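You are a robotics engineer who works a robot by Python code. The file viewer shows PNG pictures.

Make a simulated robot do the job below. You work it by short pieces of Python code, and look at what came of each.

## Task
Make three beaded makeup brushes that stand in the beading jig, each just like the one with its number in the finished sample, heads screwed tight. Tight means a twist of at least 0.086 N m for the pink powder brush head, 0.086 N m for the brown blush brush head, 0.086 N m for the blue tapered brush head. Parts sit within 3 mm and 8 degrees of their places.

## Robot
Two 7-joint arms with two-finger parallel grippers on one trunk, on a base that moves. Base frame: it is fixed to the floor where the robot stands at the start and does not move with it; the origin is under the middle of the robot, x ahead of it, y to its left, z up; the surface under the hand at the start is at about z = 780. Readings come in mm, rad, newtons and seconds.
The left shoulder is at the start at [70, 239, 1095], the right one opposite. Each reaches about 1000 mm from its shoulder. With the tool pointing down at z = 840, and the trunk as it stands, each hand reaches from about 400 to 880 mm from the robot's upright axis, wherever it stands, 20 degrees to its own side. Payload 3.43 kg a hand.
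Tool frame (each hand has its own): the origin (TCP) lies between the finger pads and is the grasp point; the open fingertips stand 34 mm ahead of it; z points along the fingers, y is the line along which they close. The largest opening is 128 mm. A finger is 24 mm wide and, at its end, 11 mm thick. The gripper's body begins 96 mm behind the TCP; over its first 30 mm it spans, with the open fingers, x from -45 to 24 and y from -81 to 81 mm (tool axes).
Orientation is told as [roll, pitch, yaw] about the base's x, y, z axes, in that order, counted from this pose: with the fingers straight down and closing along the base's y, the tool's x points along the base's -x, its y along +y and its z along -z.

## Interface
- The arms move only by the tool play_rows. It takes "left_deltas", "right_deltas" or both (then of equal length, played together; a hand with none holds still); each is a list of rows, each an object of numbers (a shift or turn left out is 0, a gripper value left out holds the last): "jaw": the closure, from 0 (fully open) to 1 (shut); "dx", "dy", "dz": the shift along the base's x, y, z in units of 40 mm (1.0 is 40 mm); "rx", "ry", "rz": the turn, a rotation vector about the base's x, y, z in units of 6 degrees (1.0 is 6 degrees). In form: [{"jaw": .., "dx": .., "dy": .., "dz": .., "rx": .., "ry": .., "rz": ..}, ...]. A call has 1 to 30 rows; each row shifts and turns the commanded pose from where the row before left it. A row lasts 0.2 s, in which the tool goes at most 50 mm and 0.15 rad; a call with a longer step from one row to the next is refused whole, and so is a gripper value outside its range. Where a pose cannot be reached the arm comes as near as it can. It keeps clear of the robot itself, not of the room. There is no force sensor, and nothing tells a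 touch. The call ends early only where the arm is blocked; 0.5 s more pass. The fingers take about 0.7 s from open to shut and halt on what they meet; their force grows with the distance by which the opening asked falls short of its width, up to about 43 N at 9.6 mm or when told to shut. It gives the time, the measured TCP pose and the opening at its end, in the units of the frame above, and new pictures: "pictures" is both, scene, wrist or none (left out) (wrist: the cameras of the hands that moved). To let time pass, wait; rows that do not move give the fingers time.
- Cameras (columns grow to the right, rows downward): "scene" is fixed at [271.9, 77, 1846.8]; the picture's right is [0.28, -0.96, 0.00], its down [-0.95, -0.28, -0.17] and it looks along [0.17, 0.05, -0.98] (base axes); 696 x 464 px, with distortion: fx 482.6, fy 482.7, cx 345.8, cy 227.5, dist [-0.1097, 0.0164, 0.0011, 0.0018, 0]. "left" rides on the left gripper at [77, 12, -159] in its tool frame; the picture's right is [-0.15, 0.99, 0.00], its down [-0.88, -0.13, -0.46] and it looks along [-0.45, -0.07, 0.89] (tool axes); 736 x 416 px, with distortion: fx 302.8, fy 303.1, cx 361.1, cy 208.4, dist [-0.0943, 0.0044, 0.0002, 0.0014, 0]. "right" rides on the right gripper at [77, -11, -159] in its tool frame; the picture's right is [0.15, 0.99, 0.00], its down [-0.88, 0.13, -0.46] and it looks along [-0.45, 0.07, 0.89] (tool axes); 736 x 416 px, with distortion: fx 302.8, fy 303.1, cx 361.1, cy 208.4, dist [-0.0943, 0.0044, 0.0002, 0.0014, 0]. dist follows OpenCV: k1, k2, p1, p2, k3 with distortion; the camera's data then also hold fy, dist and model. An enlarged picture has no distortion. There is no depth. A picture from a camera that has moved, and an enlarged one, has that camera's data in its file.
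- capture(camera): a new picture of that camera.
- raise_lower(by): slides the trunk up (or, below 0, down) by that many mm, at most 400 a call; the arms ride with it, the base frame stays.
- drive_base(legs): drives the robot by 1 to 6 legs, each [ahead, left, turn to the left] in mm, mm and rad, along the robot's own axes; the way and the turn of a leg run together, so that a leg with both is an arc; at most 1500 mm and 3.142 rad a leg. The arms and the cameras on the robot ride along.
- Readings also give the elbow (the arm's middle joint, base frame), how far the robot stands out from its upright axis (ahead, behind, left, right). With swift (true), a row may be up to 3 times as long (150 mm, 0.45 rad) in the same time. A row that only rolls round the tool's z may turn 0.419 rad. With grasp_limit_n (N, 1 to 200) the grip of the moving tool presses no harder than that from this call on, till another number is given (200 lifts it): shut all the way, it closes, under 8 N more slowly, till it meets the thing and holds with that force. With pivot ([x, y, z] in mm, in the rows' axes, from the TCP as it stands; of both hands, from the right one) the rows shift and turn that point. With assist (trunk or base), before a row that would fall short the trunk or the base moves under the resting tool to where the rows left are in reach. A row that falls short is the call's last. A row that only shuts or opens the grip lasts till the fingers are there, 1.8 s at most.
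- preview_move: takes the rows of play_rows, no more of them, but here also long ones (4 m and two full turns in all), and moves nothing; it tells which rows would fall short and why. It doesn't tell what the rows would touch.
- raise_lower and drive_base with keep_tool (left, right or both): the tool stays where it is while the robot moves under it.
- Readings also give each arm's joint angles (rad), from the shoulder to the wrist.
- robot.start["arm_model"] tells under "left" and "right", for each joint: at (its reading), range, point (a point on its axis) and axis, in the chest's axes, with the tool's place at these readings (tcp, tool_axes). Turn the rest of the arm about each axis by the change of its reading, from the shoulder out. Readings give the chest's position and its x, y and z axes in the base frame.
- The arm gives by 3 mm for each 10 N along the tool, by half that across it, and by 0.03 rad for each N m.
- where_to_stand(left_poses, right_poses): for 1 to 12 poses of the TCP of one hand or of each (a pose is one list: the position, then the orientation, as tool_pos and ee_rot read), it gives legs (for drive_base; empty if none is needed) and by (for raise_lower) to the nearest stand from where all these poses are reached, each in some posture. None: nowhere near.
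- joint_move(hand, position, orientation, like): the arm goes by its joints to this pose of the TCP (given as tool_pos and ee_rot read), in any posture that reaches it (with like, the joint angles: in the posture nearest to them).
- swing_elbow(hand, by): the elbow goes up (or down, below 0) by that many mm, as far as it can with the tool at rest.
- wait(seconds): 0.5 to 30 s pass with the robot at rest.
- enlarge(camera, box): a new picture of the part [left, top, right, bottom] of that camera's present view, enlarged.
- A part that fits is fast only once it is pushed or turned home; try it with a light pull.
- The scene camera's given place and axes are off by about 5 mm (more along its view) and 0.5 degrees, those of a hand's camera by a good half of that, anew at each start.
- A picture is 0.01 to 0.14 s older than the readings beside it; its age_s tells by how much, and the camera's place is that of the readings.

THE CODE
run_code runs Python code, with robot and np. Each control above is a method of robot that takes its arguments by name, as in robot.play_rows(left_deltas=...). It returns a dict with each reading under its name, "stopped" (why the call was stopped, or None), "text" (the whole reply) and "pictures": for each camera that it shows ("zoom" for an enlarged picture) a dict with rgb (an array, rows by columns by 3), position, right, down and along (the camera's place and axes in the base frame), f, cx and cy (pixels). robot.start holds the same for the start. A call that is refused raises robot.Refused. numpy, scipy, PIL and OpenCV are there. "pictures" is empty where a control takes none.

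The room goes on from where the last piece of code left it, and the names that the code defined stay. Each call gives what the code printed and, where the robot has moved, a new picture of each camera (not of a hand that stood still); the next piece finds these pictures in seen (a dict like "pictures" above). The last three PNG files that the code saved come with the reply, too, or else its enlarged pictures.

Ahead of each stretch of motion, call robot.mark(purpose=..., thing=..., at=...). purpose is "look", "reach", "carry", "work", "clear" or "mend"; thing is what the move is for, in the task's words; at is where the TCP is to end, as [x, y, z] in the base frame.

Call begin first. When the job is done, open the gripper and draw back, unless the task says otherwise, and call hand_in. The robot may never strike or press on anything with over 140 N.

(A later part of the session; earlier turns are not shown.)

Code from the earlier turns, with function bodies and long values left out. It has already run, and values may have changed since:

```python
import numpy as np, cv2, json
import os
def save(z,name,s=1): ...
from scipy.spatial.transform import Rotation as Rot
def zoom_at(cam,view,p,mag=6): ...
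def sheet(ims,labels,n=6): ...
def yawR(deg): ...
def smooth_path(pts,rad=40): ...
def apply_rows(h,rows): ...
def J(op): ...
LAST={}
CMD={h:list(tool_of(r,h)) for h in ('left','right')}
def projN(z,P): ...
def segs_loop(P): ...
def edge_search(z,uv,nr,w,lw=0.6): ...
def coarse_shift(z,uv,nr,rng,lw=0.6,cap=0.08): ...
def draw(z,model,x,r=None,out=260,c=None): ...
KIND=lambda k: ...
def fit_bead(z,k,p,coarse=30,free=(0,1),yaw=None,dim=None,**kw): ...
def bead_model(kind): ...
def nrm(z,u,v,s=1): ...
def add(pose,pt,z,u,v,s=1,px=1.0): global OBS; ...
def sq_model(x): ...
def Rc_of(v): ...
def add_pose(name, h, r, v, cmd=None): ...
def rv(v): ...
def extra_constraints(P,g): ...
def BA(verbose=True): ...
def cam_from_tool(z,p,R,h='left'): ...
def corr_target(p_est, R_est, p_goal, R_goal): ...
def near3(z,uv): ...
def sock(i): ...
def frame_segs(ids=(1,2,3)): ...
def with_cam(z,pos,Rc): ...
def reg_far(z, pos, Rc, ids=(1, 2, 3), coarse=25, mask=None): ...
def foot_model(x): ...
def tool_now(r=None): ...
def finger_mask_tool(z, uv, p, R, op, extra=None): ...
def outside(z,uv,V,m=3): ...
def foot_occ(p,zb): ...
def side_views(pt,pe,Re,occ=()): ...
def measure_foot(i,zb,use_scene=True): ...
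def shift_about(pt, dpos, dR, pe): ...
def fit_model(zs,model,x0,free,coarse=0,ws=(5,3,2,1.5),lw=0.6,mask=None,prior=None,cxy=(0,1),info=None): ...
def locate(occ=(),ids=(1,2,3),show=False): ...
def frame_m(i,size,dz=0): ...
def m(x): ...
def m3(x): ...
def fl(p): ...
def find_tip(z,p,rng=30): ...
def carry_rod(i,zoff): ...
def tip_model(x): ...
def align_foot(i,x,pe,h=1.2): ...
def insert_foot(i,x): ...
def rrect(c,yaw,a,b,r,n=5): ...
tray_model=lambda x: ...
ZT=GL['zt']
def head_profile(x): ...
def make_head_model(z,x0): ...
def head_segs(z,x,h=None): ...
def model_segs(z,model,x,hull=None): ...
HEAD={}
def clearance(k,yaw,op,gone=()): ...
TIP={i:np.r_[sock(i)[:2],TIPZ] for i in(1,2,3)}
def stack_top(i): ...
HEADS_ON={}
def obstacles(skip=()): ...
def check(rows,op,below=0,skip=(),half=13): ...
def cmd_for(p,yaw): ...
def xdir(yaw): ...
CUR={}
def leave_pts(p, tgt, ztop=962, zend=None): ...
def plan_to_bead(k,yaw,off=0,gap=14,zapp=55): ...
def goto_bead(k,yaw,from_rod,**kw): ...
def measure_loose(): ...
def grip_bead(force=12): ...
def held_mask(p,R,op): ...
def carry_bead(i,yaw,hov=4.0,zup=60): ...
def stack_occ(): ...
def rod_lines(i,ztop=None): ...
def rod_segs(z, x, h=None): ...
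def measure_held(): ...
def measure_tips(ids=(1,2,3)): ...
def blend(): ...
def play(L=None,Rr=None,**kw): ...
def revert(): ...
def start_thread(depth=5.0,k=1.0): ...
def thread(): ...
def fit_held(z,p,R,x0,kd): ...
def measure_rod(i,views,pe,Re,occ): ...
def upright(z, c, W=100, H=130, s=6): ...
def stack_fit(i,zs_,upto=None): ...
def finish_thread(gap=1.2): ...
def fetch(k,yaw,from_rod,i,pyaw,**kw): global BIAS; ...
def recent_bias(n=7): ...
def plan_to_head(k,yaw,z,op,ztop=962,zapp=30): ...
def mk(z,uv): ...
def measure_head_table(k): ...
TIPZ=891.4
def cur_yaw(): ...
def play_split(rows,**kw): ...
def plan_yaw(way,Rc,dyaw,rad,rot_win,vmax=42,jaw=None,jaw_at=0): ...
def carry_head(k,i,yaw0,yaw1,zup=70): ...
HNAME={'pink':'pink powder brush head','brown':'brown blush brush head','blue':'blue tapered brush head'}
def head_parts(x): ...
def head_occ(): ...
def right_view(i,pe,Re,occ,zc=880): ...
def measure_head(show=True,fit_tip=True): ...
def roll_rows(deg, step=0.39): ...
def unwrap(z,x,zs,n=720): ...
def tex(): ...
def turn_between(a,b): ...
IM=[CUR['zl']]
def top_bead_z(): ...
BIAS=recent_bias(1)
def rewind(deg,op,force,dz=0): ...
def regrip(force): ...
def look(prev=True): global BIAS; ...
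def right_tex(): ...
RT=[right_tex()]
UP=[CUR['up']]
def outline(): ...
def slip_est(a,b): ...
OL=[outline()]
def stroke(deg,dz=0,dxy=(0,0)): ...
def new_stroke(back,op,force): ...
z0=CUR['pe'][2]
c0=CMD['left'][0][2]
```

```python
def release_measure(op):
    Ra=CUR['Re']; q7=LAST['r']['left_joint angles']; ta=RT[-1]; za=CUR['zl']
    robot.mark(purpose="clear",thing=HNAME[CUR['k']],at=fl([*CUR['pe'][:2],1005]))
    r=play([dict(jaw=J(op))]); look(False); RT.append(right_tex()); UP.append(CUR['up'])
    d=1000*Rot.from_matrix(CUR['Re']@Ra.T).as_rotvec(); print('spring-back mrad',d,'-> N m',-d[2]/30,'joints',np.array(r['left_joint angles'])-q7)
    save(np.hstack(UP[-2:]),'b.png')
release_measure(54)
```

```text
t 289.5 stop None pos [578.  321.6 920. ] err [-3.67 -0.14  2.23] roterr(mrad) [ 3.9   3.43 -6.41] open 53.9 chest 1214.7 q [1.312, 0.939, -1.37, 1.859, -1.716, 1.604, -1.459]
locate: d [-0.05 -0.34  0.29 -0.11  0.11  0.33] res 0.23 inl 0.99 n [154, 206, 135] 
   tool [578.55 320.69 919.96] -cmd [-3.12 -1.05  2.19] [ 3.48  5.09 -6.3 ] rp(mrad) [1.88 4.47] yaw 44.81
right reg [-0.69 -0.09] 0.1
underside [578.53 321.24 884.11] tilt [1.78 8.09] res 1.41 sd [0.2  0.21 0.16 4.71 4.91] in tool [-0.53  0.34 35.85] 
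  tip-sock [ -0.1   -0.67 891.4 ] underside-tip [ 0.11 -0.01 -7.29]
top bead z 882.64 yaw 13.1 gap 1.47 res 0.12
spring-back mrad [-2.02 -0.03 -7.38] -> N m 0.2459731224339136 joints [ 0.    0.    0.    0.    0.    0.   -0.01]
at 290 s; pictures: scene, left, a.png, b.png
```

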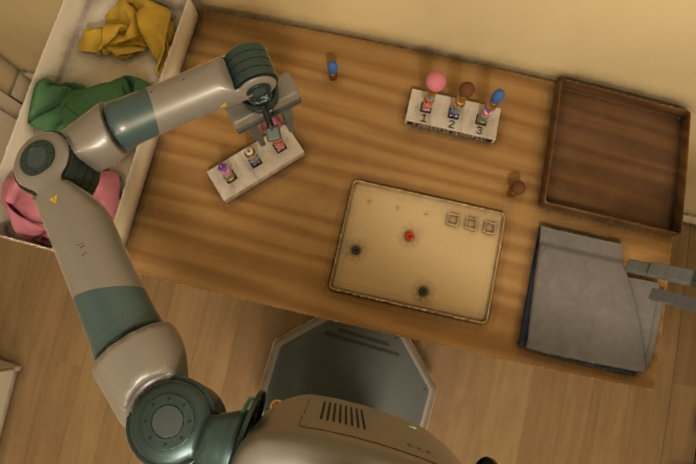

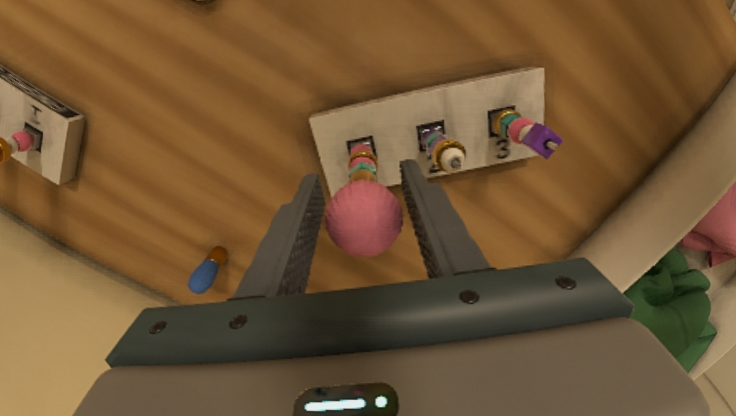

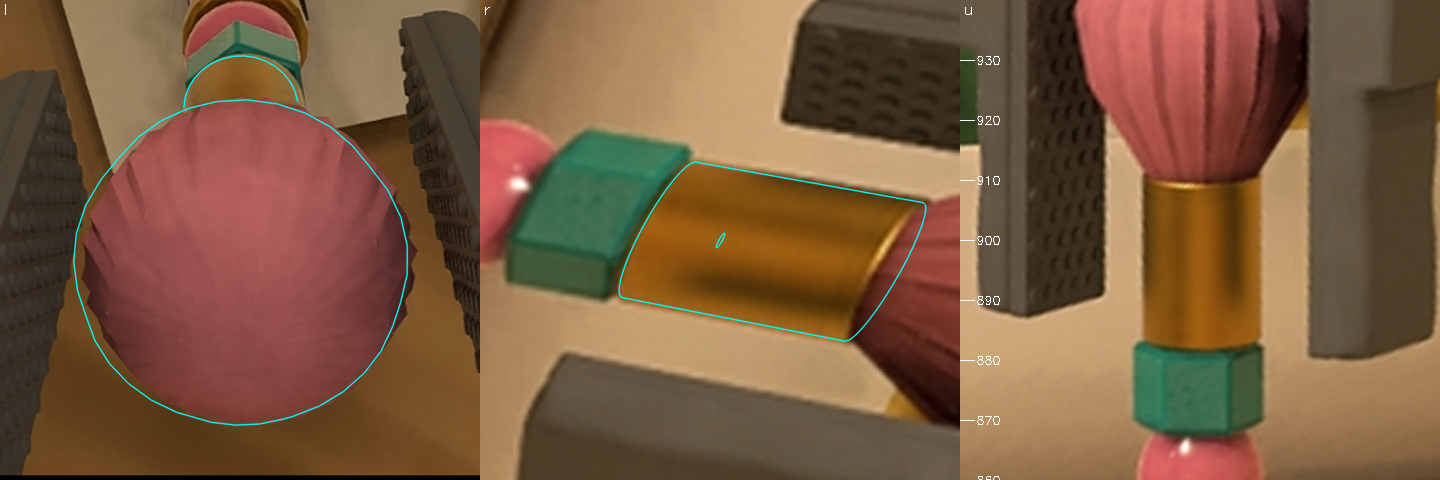

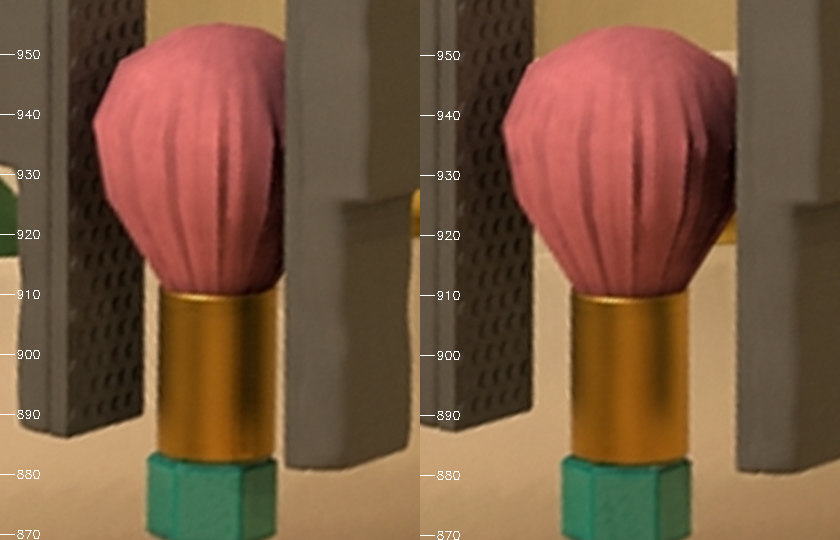

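```python
HEADS_ON[1]='pink'
def check(rows,op,below=0,skip=(),half=13,hw=None):
    p,R=CMD['left']; poses=[(p+BIAS,R)]
    for i in range(len(rows)):
        a,b=apply_rows('left',rows[:i+1]); poses.append((a+BIAS,b))
    boxes=[((-12.5,12.5),(-op/2-12.5,op/2+12.5),34),((-14,14),(-op/2-18,op/2+18),-8),((-48,28),(-84,84),-96),((55,105),(-12,36),-130)]
    if below: boxes.append(((-half,half),(-half,half),34+below))
    best={}
    for (p0,Ra),(p1,Rb) in zip(poses[:-1],poses[1:]):
        for t in np.linspace(0,1,6):
            p=p0+(p1-p0)*t; R=Ra if t<0.5 else Rb
            for nm,ox,oy,orad,oz in obstacles(skip):
                q=R.T@(np.array([ox,oy,oz])-p)
                for bx,by,bz in boxes:
                    dh=np.hypot(max(bx[0]-q[0],q[0]-bx[1],0),max(by[0]-q[1],q[1]-by[1],0))-orad; dv=q[2]-bz
                    d=np.hypot(max(dh,0),max(dv,0)) if (dh>0 or dv>0) else max(dh,dv)
                    best[nm]=min(best.get(nm,999),d)
    o=sorted(best.items(),key=lambda a:a[1])[:3]; print('clearance',[(a,round(float(b),1)) for a,b in o]); return o[0][1]
def go_head(k,yaw0,yaw1,op,tips,from_rod,ztop=1030,zapp=85):
    g=np.r_[HEAD[k][:2],ZT+tips+34]; pc,Rc=cmd_for(g,yaw1); p=CMD['left'][0]
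    d,L,far=leave_pts(p,pc); way=[np.r_[p[:2],ztop]]; rad=[32]
    if far>20: way.append(np.r_[p[:2],ztop-10]+d*min(far+55,L*0.7)); rad.append(40)
    way+=[pc+[0,0,zapp],pc]; rad.append(35)
    path,s=smooth_path([p]+way,rad); u0=(ztop-32-p[2])/s[-1]
    rows=plan_yaw(way,Rc,yaw1-yaw0,rad,(u0,1-50/s[-1]),jaw=J(op),jaw_at=u0); print(len(rows))
    c=check(rows,max(op,LAST['r']['left_opening']),skip=(from_rod,k)); assert c>4
    robot.mark(purpose="reach",thing=HNAME[k],at=fl(g))
    return play_split(rows)
BIAS=np.array([-3.8,-1.0,1.0])
r=go_head('brown',45,150,49,30,1)
x,p,R=measure_head_table('brown')
```

```text
20
clearance [('stack2', 13.0), ('rod2', 22.8), ('sample3', 69.6)]
t 294.9 stop None pos [ 630.2 -212.2  847.8] err [-2.24 -2.04  3.56] roterr(mrad) [-0.63  1.88 -4.01] open 48.6 chest 1217.8 q [1.297, -0.293, -1.482, 0.848, -1.876, 1.513, 0.611]
head [ 629.38 -211.48  781.24] 0.6714290056950336 tool [ 630.39 -211.96  846.99] head-tool [-1.01  0.48]
at 295 s; pictures: scene, left, a.png
```

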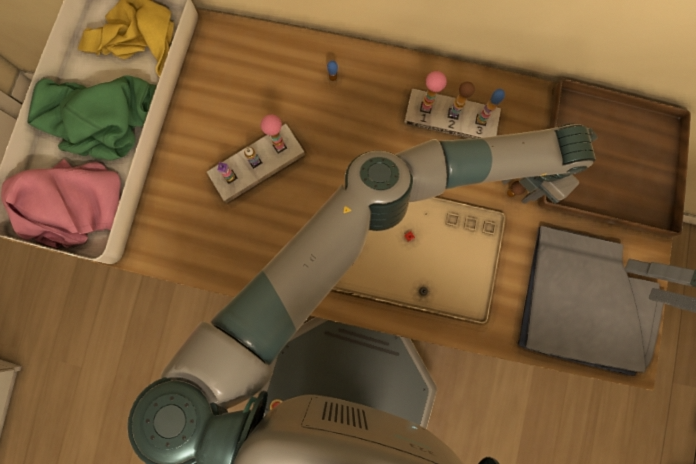

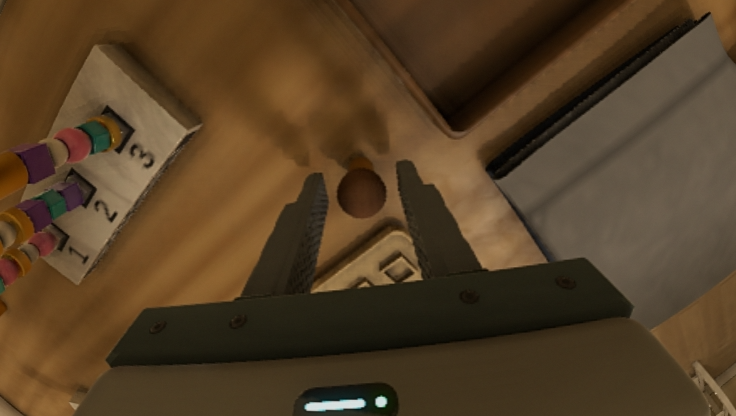

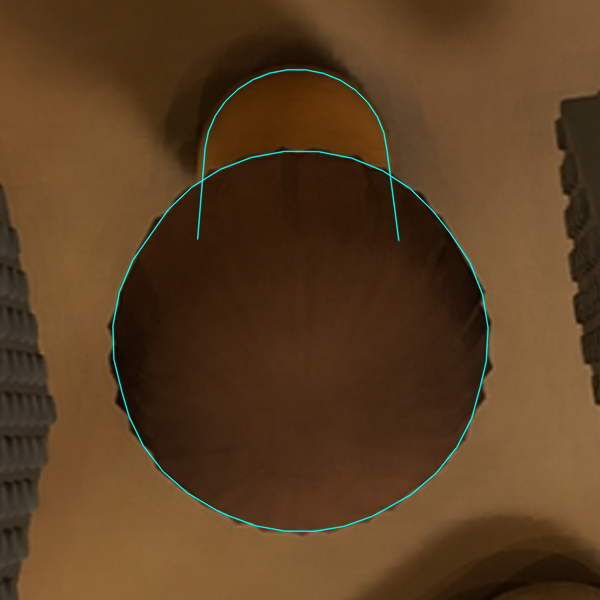

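```python
def grip_head(k,i,x,p,tips,force):
    d=np.r_[x[:2]-p[:2],ZT+tips+34-p[2]]; w=2*HEAD[k][6:].max()
    rows=[dict(dx=d[0]/40,dy=d[1]/40,dz=d[2]/40,jaw=J(w+9))] if np.linalg.norm(d)>0.7 else []
    r=play(rows+[{'jaw':1.0}],grasp_limit_n=force); assert abs(r['left_opening']-w+1)<3
    x,p2,R2=measure_head_table(k); p2[2]=(p2[2]+p[2]+(d[2] if rows else 0))/2
    CUR.clear(); CUR.update(und=R2.T@(x[:3]-p2),k=k,rod=i); print('underside in tool',CUR['und'])
def carry_head(k,i,yaw0,yaw1,via,zup=70):
    R=yawR(yaw1); p=CMD['left'][0]; g=np.r_[TIP[i][:2],TIPZ+3.5]-R@CUR['und']; pc,Rc=cmd_for(g,yaw1)
    way=[p+[0,0,zup]]+[pc+v for v in via]+[pc+[0,0,20],pc]; rad=[35]+[45]*len(via)+[16]
    path,s=smooth_path([p]+way,rad)
    rows=plan_yaw(way,Rc,yaw1-yaw0,rad,(40/s[-1],1-25/s[-1]))
    print(len(rows)); c=check(rows,LAST['r']['left_opening'],below=CUR['und'][2]-33,skip=(i,k),half=HEAD[k][6:].max()); assert c>3
    robot.mark(purpose="carry",thing=HNAME[k]+" onto rod %d"%i,at=fl(g-[0,0,8]))
    return play_split(rows)
grip_head('brown',2,x,p,30,5); os.replace('a.png','b.png')
BIAS=np.array([-3.5,0.3,2.2])
r=carry_head('brown',2,150,285,[np.array([-45,-85,22.])])
x=measure_head()
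```

```text
t 296.9 stop None pos [ 629.  -210.9  843.8] err [-2.44 -1.22  1.31] roterr(mrad) [ 1.36  5.34 -4.  ] open 30.2 chest 1217.8 q [1.295, -0.29, -1.484, 0.852, -1.874, 1.513, 0.613]
head [ 630.09 -211.    781.24] 0.6851075351100098 tool [ 629.49 -210.59  844.27] head-tool [ 0.6  -0.41]
underside in tool [ 0.84 -0.38 63.51]
21
clearance [('head1', 11.9), ('stack1', 30.7), ('stack3', 33.0)]
t 301.8 stop None pos [527.3 361.  956.9] err [-6.51 -2.7   0.69] roterr(mrad) [ 2.26 -2.04 -5.99] open 30.2 chest 1212.0 q [1.306, 1.091, -1.274, 2.011, -1.656, 1.67, 2.724]
locate: d [ 0.96  0.14  0.06  0.1  -0.67  0.02] res 0.14 inl 0.83 n [0, 91, 83] 
   tool [529.43 361.86 957.74] -cmd [-4.38 -1.84  1.53] [ 2.32 -1.95 -5.64] rp(mrad) [ 1.93 -3.92] yaw -75.15
right reg [-0.71 -0.31] 0.09
underside [529.44 362.97 896.01] tilt [ 0.49 -5.91] res 0.83 sd [0.21 0.23 0.33 5.06 5.07] in tool [ 1.31  0.18 61.73] 
  tip-sock [  0.12   0.08 891.39] underside-tip [-0.31 -1.74  4.62]
at 302 s; pictures: scene, left, b.png, a.png
```

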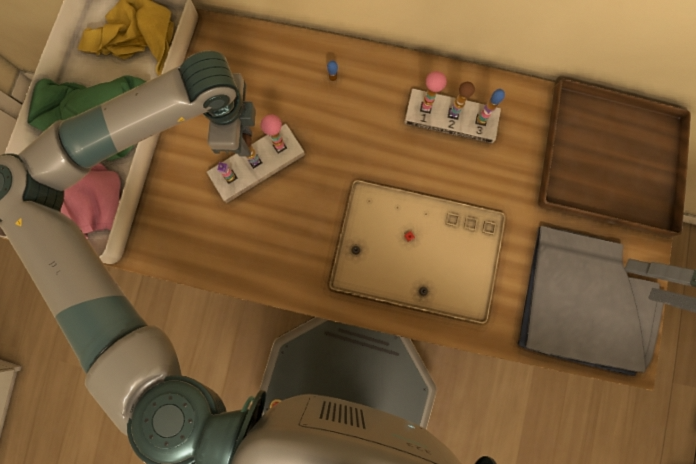

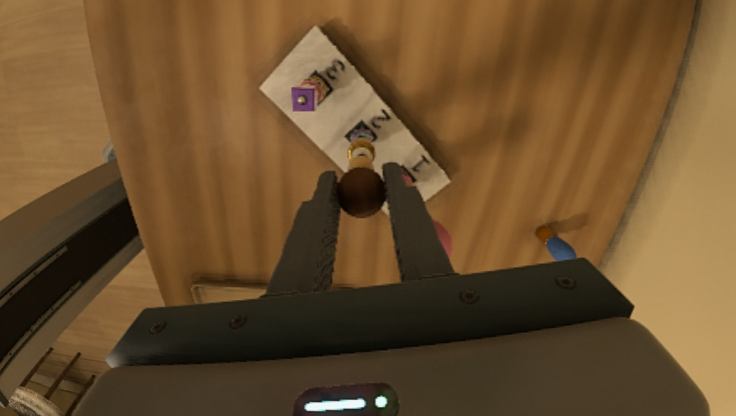

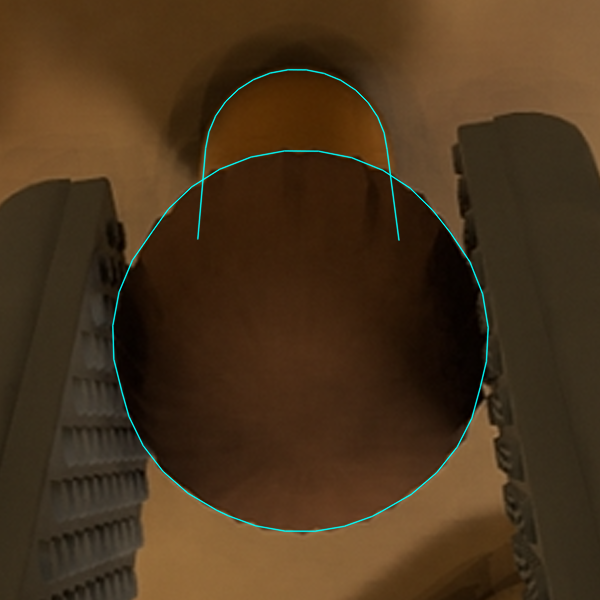

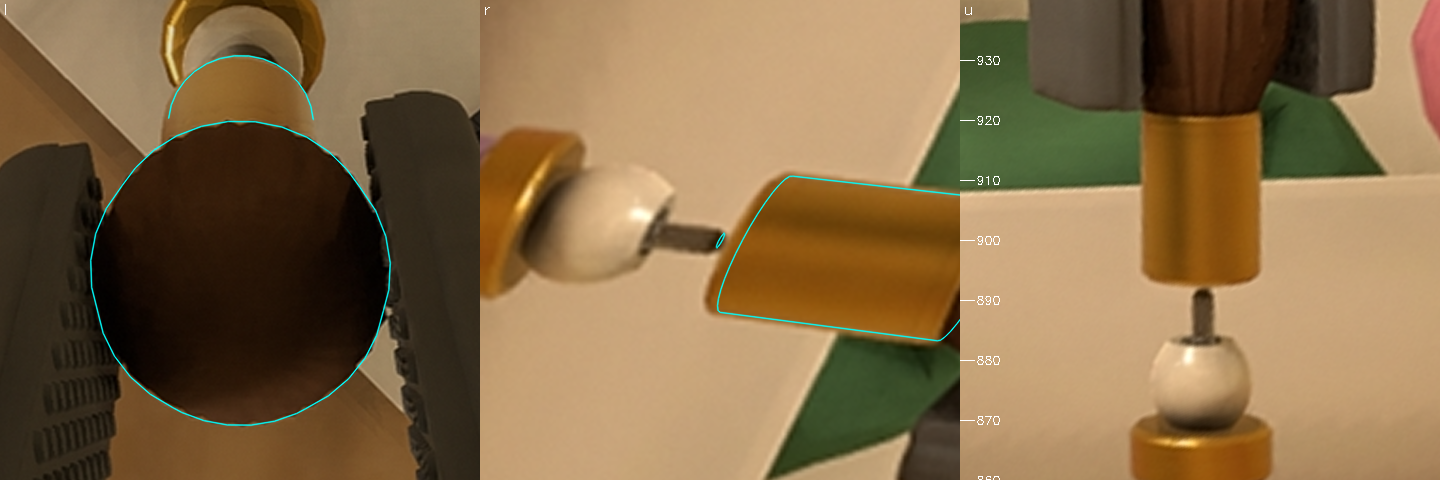

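```python
for k_ in HEAD: HEAD[k_][3]=9.6
HEAD['brown'][4]=26.5
def measure_head(show=True,fit_tip=True,zsd=0.5):
    k,i=CUR['k'],CUR['rod']; p0=CMD['left'][0]+BIAS; und=p0+CMD['left'][1]@CUR['und']
    big=np.r_[und,HEAD[k][3]+3,HEAD[k][4:6],HEAD[k][6:]+3]
    occ=stack_occ()+head_occ()+list(head_parts(big))
    pe,Re,ZZ,v=locate(occ); op=LAST['r']['left_opening']; und=pe+Re@CUR['und']
    zl=cam_from_tool(zoom_at('left',v,und+[0,0,32],mag=3.2 if k=='pink' else 4.4),pe,Re); zr=right_view(i,pe,Re,occ,zc=875)
    x0=np.r_[und,HEAD[k][3:],0,0]
    def mk(z,uv): return finger_mask_tool(z,uv,pe,Re,op)
    def segs(z,x,h=None):
        if h is None:
            A,B=head_parts(x); sg,h=head_segs(z,x); Hb=cv2.convexHull(projN(z,B).astype(np.float32)); pa=projN(z,A)
            h=([(a,b) for a,b in h[0] if z is zr or cv2.pointPolygonTest(Hb,tuple(map(float,(pa[a]+pa[b])/2)),True)<-2],h[1] if z is not zr else [])
        return head_segs(z,x,h)
    segs.custom=True
    def pri(y):
        c=y[:3]+rv([y[12]/1000,y[13]/1000,0])@[0,0,50]; return np.r_[(Re.T@(c-pe))[1]/(0.15 if op<2*HEAD[k][6:].max()+2 else 3),(y[2]-und[2])/zsd,y[12:14]/15]
    inf={}; x,e=fit_model([zl,zr],segs,x0,[0,1,2,12,13],ws=(7,5,4,3,2),mask=mk,prior=pri,info=inf,lw=0.3)
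    t=TIP[i].copy()
    if fit_tip:
        A=head_parts(x)[0]
        t,et=fit_model([zr],tip_model,TIP[i],[0,1,2],ws=(3,2,1.5),lw=1.2,mask=lambda z,uv:outside(z,uv,A,1)&finger_mask_tool(z,uv,pe,Re,op),prior=lambda y:(y-TIP[i])/[0.6,0.4,0.5])
    print('underside',x[:3],'tilt',x[12:],'res',round(e,2),'sd',inf['sd'],'in tool',Re.T@(x[:3]-pe),'\n  tip-sock',t-sock(i)*[1,1,0],'underside-tip',x[:3]-t)
    if show:
        up=upright(zr,np.r_[sock(i)[:2],900],80,80,6); A=head_parts(x)[0]
        mm=lambda y:(A,tip_model(t)[1])
        save(sheet([draw(zl,segs,x,out=480),draw(zr,mm,None,r=70,out=480,c=projN(zr,t)[0]),up],'lru',3),'a.png')
    CUR.update(x=x,pe=pe,Re=Re,tip=t,zl=zl,zr=zr); return x
BIAS=np.array([-4.4,-1.8,1.5]); x=measure_head()
```

```text
locate: d [ 0.96  0.14  0.06  0.1  -0.67  0.02] res 0.14 inl 0.83 n [0, 91, 83] 
   tool [529.43 361.86 957.74] -cmd [-4.38 -1.84  1.53] [ 2.32 -1.95 -5.63] rp(mrad) [ 1.93 -3.92] yaw -75.15
right reg [-0.71 -0.31] 0.11
underside [529.1  362.03 894.4 ] tilt [-7.61  4.03] res 0.73 sd [0.15 0.15 0.38 2.81 3.57] in tool [ 0.5  -0.39 63.34] 
  tip-sock [  0.13   0.08 891.38] underside-tip [-0.65 -2.67  3.02]
at 302 s; pictures: a.png
```

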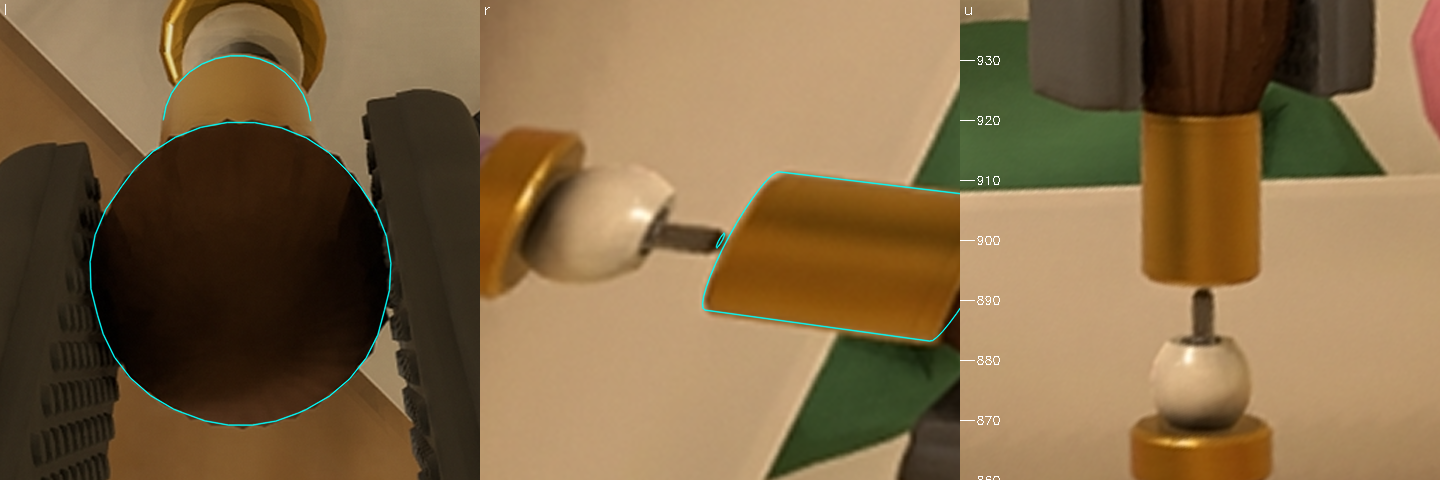

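```python
CUR['und']=(CUR['und']+CUR['Re'].T@(x[:3]-CUR['pe']))/2
d=CUR['tip']-(CUR['pe']+CUR['Re']@CUR['und'])
play([dict(dx=d[0]/40,dy=0.9*d[1]/40,dz=(d[2]+2.2)/40)])
x=measure_head()
```

```text
t 303.1 stop None pos [530.7 364.5 958. ] err [-3.79 -1.46  2.52] roterr(mrad) [ 0.59 -3.53 -6.99] open 30.2 chest 1212.0 q [1.304, 1.094, -1.272, 2.004, -1.658, 1.667, 2.716]
locate: d [-0.3   0.45  0.03  0.36  0.25  0.43] res 0.11 inl 1.0 n [0, 93, 88] 
   tool [531.03 364.42 958.29] -cmd [-3.46 -1.54  2.82] [ 0.49 -3.84 -5.88] rp(mrad) [ 3.28 -6.18] yaw -75.17
right reg [-0.74 -0.39] 0.1
underside [530.84 364.44 894.75] tilt [-9.16  2.52] res 0.66 sd [0.15 0.14 0.24 2.95 3.54] in tool [ 0.47 -0.38 63.54] 
  tip-sock [  0.13   0.08 891.42] underside-tip [ 1.09 -0.26  3.33]
at 303 s; pictures: scene, a.png
```

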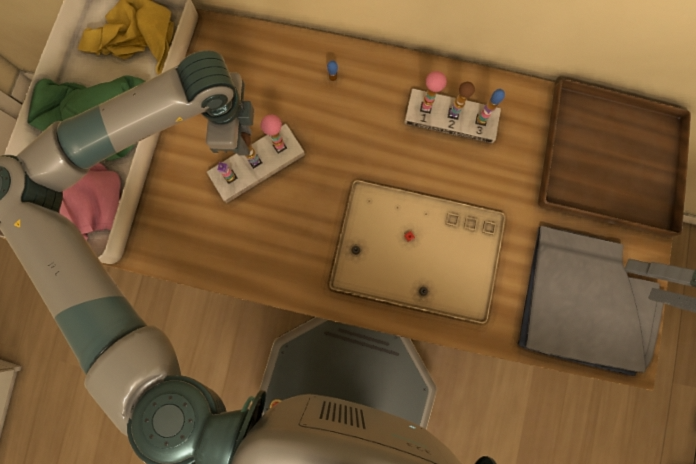

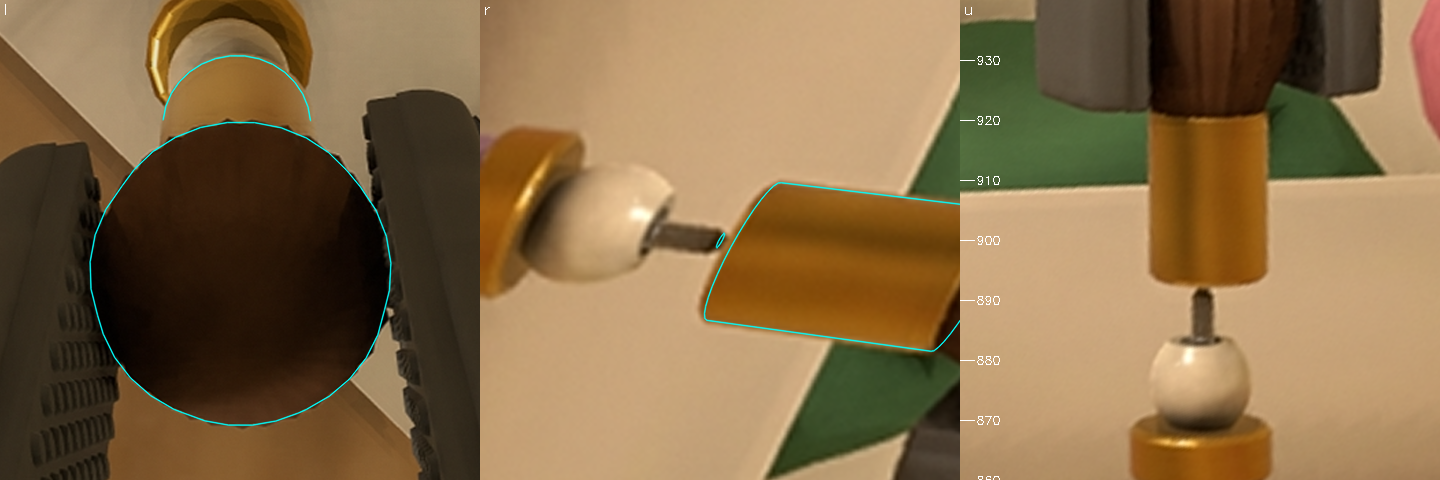

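```python
TIP[2]=np.r_[CUR['tip'][:2],TIPZ]; CUR['und']=CUR['Re'].T@(x[:3]-CUR['pe']); BIAS=CUR['pe']-CMD['left'][0]
d=CUR['tip']-x[:3]
robot.mark(purpose="work",thing="screw the brown blush brush head onto rod 2",at=[530,365,947])
play([dict(dx=0.75*d[0]/40,dy=0.75*d[1]/40,dz=-1.3/40),dict(dz=-2/40),dict(dz=-2.5/40),dict(dz=-2.4/40)])
def look(prev=False):
    global BIAS
    BIAS=recent_bias(1); x=measure_head(fit_tip=False,zsd=1.0); CUR['und']=CUR['Re'].T@(x[:3]-CUR['pe']); top_bead_z(); IM.append(CUR['zl'])
    return x
x=look(); RT.append(right_tex()); UP.append(CUR['up']); OL.append(outline())
```

```text
t 304.2 stop None pos [529.  365.5 949.6] err [-4.68 -0.65  2.32] roterr(mrad) [ 0.59 -3.53 -6.99] open 30.2 chest 1212.0 q [1.29, 1.096, -1.276, 2.004, -1.67, 1.653, 2.712]
locate: d [ 0.36 -0.72  0.41 -0.39 -0.14  0.89] res 0.18 inl 0.9 n [0, 100, 90] 
   tool [530.13 364.78 949.78] -cmd [-3.54 -1.37  2.5 ] [ 0.92 -3.87 -6.04] rp(mrad) [ 3.42 -5.77] yaw -75.18
right reg [-0.82 -0.25] 0.13
underside [529.95 364.98 886.71] tilt [-9.21  1.13] res 0.69 sd [0.16 0.14 0.28 2.91 3.82] in tool [ 0.61 -0.35 63.06] 
  tip-sock [  0.13   0.08 891.4 ] underside-tip [ 0.19  0.27 -4.69]
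top bead z 883.02 yaw 0.0 gap 3.69 res 0.34
at 304 s; pictures: scene, left, a.png
```

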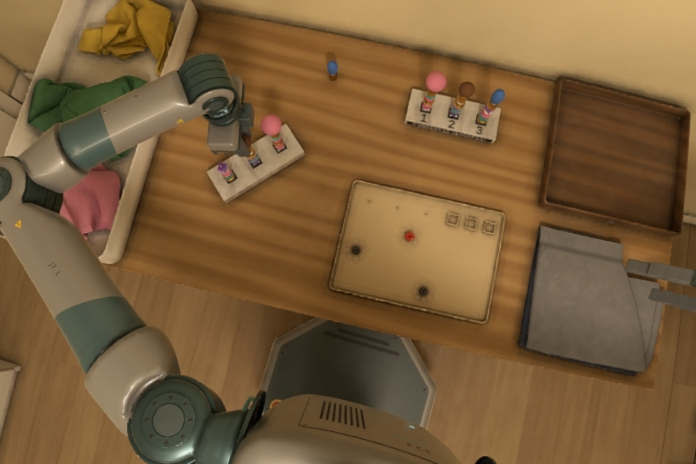

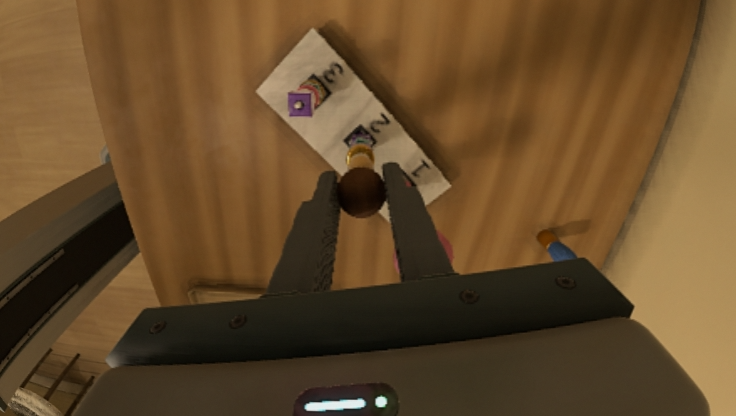

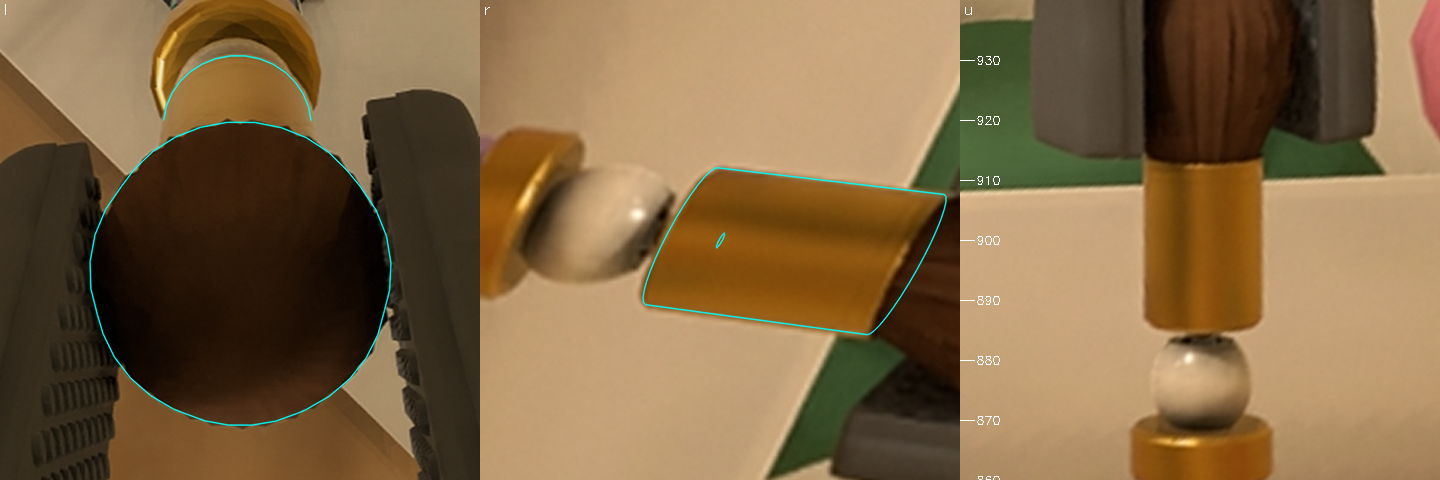

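```python
print(check(roll_rows(320),40,skip=(2,'brown')))
stroke(318,-1.8)
```

```text
clearance [('head1', 6.5), ('rod3', 35.1), ('rod1', 36.4)]
6.474642667806542
t 308.2 stop None pos [530.3 365.  948.5] err [-3.38 -1.15  3.02] roterr(mrad) [  1.71   2.26 -10.05] open 30.2 chest 1215.6 q [1.365, 1.101, -1.388, 1.998, -1.653, 1.604, -2.834]
locate: d [ 0.54 -0.37  0.65 -0.22 -0.33  0.03] res 0.38 inl 0.85 n [0, 80, 39] 
   tool [530.58 364.33 949.19] -cmd [-3.1  -1.83  3.71] [ 0.94  2.08 -8.76] rp(mrad) [-4.54 -1.57] yaw -33.33
right reg [-0.85 -0.04] 0.23
underside [529.96 364.54 886.07] tilt [-2.01  0.62] res 0.6 sd [0.12 0.16 0.24 3.56 3.03] in tool [ 0.73  0.12 63.11] 
  tip-sock [  0.13   0.08 891.4 ] underside-tip [ 0.2  -0.17 -5.33]
top bead z 882.78 yaw 0.0 gap 3.29 res 0.37
outline shift in the hand [(0.5, 0.71), (12.0, 0.29), (-31.0, 0.28)]
at 308 s; pictures: scene, left, a.png, b.png
```

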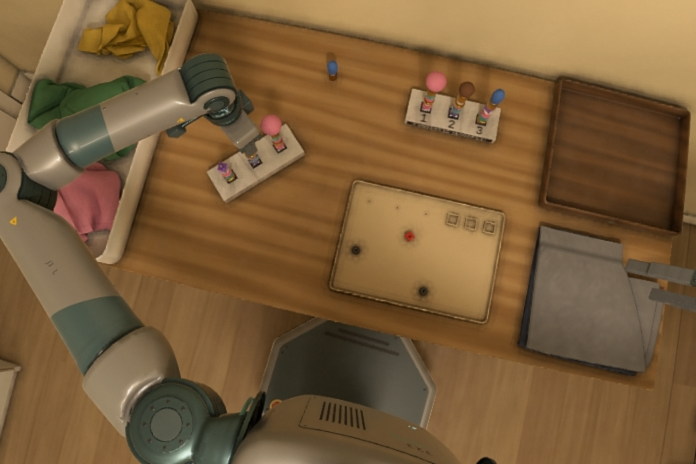

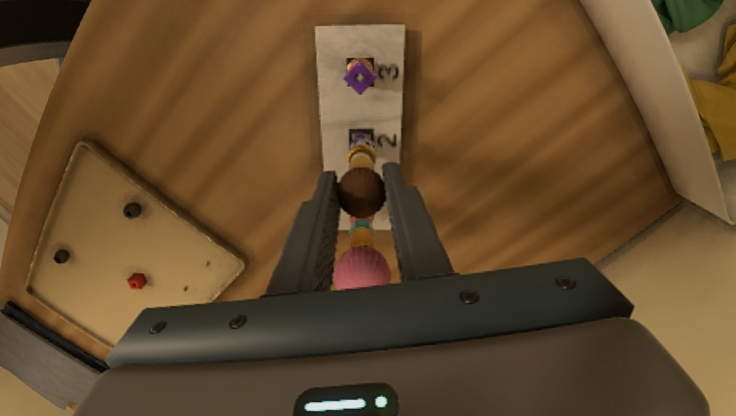

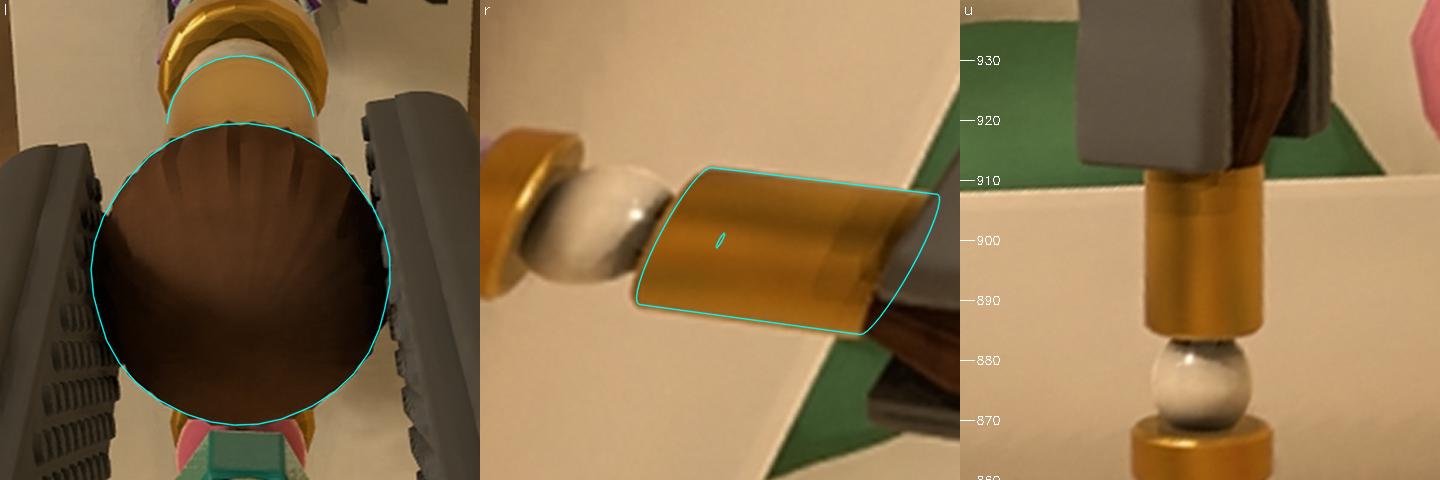

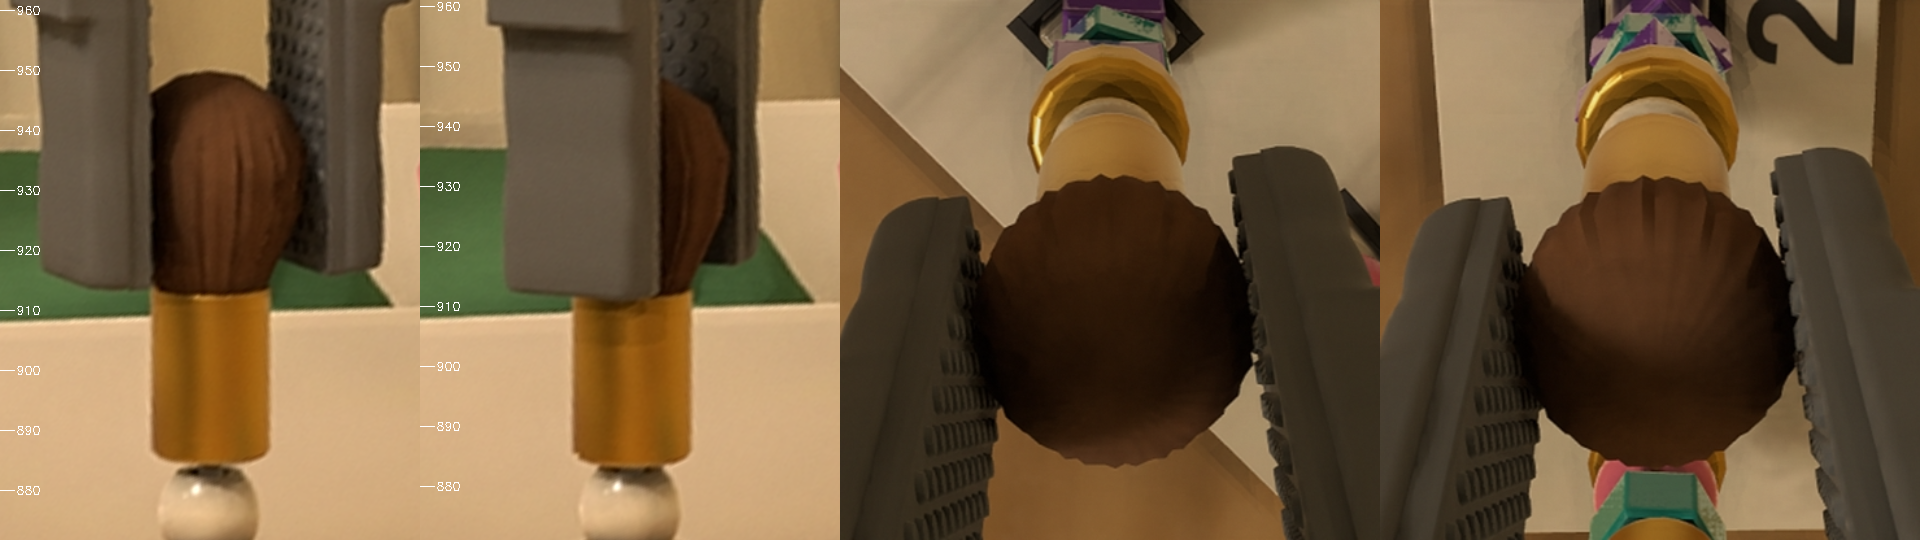

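```python
def new_stroke(back,op,force):
    rewind(back,op,force); regrip(force); CUR['und']=np.array([0.3,0,CUR['und'][2]-0.7]); look(False); RT.append(right_tex()); UP.append(CUR['up']); OL.append(outline())
for n in range(2):
    new_stroke(318,39,5)
    assert np.hypot(*CUR['und'][:2])<2.5
    stroke(318,-1.0)
    assert abs(slip_est(OL[-2],OL[-1])[0][0])<2
```

```text
t 309.2 stop None pos [530.2 365.3 947.7] err [-3.48 -0.85  2.22] roterr(mrad) [ 1.71  2.26 -8.05] open 39.5 chest 1215.6 q [1.363, 1.1, -1.388, 1.997, -1.655, 1.604, -2.834]
t 313.0 stop None pos [529.2 365.5 947.2] err [-4.48 -0.65  1.72] roterr(mrad) [-0.45  0.34 -4.01] open 39.5 chest 1215.8 q [1.285, 1.094, -1.283, 2.0, -1.676, 1.648, 2.716]
t 313.9 stop None pos [529.4 365.9 947.5] err [-4.28 -0.25  2.02] roterr(mrad) [ 1.93  3.05 -1.02] open 31.2 chest 1215.8 q [1.285, 1.093, -1.281, 1.995, -1.672, 1.651, 2.714]
locate: d [ 0.58 -0.55  0.26 -0.28 -0.3   0.78] res 0.15 inl 1.0 n [0, 100, 88] 
   tool [530.34 365.33 949.01] -cmd [-3.34 -0.82  3.53] [ 1.39  3.06 -0.13] rp(mrad) [-3.14 -3.51] yaw -74.83
right reg [-0.75 -0.21] 0.11
underside [530.56 365.36 886.14] tilt [ 3.79 -4.61] res 0.68 sd [0.14 0.19 0.25 4.13 3.27] in tool [ 0.19  0.42 62.87] 
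  tip-sock [  0.13   0.08 891.4 ] underside-tip [ 0.8   0.65 -5.26]
top bead z 882.77 yaw 0.0 gap 3.37 res 0.38
t 317.8 stop None pos [530.  364.5 947.2] err [-3.68 -1.65  2.72] roterr(mrad) [-2.69 -0.84 -8.06] open 31.2 chest 1215.6 q [1.377, 1.103, -1.407, 1.998, -1.653, 1.588, -2.836]
locate: d [ 0.42  0.1   0.02  0.06 -0.27  0.25] res 0.14 inl 1.0 n [0, 80, 41] 
   tool [530.69 364.63 947.86] -cmd [-2.99 -1.52  3.38] [-1.61 -0.64 -6.92] rp(mrad) [-5.2  -5.25] yaw -33.22
right reg [-0.79 -0.13] 0.13
underside [530.63 364.96 885.27] tilt [10.16  4.52] res 0.66 sd [0.16 0.14 0.25 3.28 3.7 ] in tool [ 0.55  0.57 62.58] 
  tip-sock [  0.13   0.08 891.4 ] underside-tip [ 0.88  0.25 -6.13]
top bead z 882.7 yaw 0.0 gap 2.57 res 0.52
outline shift in the hand [(0.0, 0.73), (-11.0, 0.45), (22.0, 0.44)]
t 318.4 stop None pos [529.4 365.1 946.2] err [-4.28 -1.05  1.72] roterr(mrad) [-2.69 -0.84 -8.06] open 39.2 chest 1215.6 q [1.377, 1.105, -1.408, 2.0, -1.653, 1.588, -2.836]
t 322.2 stop None pos [529.9 366.1 946.8] err [-3.78 -0.05  2.32] roterr(mrad) [ 3.41  1.38 -2.01] open 39.2 chest 1215.6 q [1.279, 1.093, -1.276, 1.998, -1.679, 1.653, 2.714]
t 323.8 stop None pos [530.1 366.  946.8] err [-3.58 -0.15  2.32] roterr(mrad) [-2.9   1.75 -3.02] open 30.4 chest 1215.6 q [1.276, 1.094, -1.272, 1.995, -1.674, 1.648, 2.709]
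locate: d [ 0.15 -0.79  0.38 -0.42 -0.    0.82] res 0.16 inl 1.0 n [0, 105, 89] 
   tool [530.94 365.71 947.33] -cmd [-2.74 -0.45  2.86] [-4.19  1.22 -1.75] rp(mrad) [-2.83 -9.38] yaw -74.93
right reg [-0.88 -0.03] 0.18
underside [530.91 365.7  885.35] tilt [-3.45 -1.38] res 0.74 sd [0.14 0.19 0.26 4.03 3.5 ] in tool [ 0.59  0.14 61.98] 
  tip-sock [  0.13   0.08 891.4 ] underside-tip [ 1.16  1.   -6.05]
top bead z 882.94 yaw 0.0 gap 2.41 res 0.45
t 327.8 stop None pos [531.2 363.9 945.3] err [-2.48 -2.25  1.82] roterr(mrad) [-2.19  3.61 -6.06] open 30.5 chest 1216.7 q [1.374, 1.101, -1.408, 1.991, -1.651, 1.587, -2.84]
locate: d [ 0.1   0.18  0.02  0.13 -0.07  0.18] res 0.21 inl 1.0 n [0, 81, 35] 
   tool [531.52 364.86 946.07] -cmd [-2.16 -1.29  2.6 ] [-2.61  3.66 -5.9 ] rp(mrad) [-8.38 -2.18] yaw -33.16
right reg [-0.79 -0.03] 0.09
underside [530.89 365.26 884.44] tilt [5.83 6.05] res 0.57 sd [0.15 0.13 0.25 2.99 3.66] in tool [ 0.88  0.51 61.62] 
  tip-sock [  0.13   0.08 891.4 ] underside-tip [ 1.14  0.55 -6.96]
top bead z 882.84 yaw 0.0 gap 1.61 res 0.29
outline shift in the hand [(-0.5, 0.78), (-11.5, 0.39), (10.5, 0.33)]
at 328 s; pictures: scene, left, a.png, b.png
```

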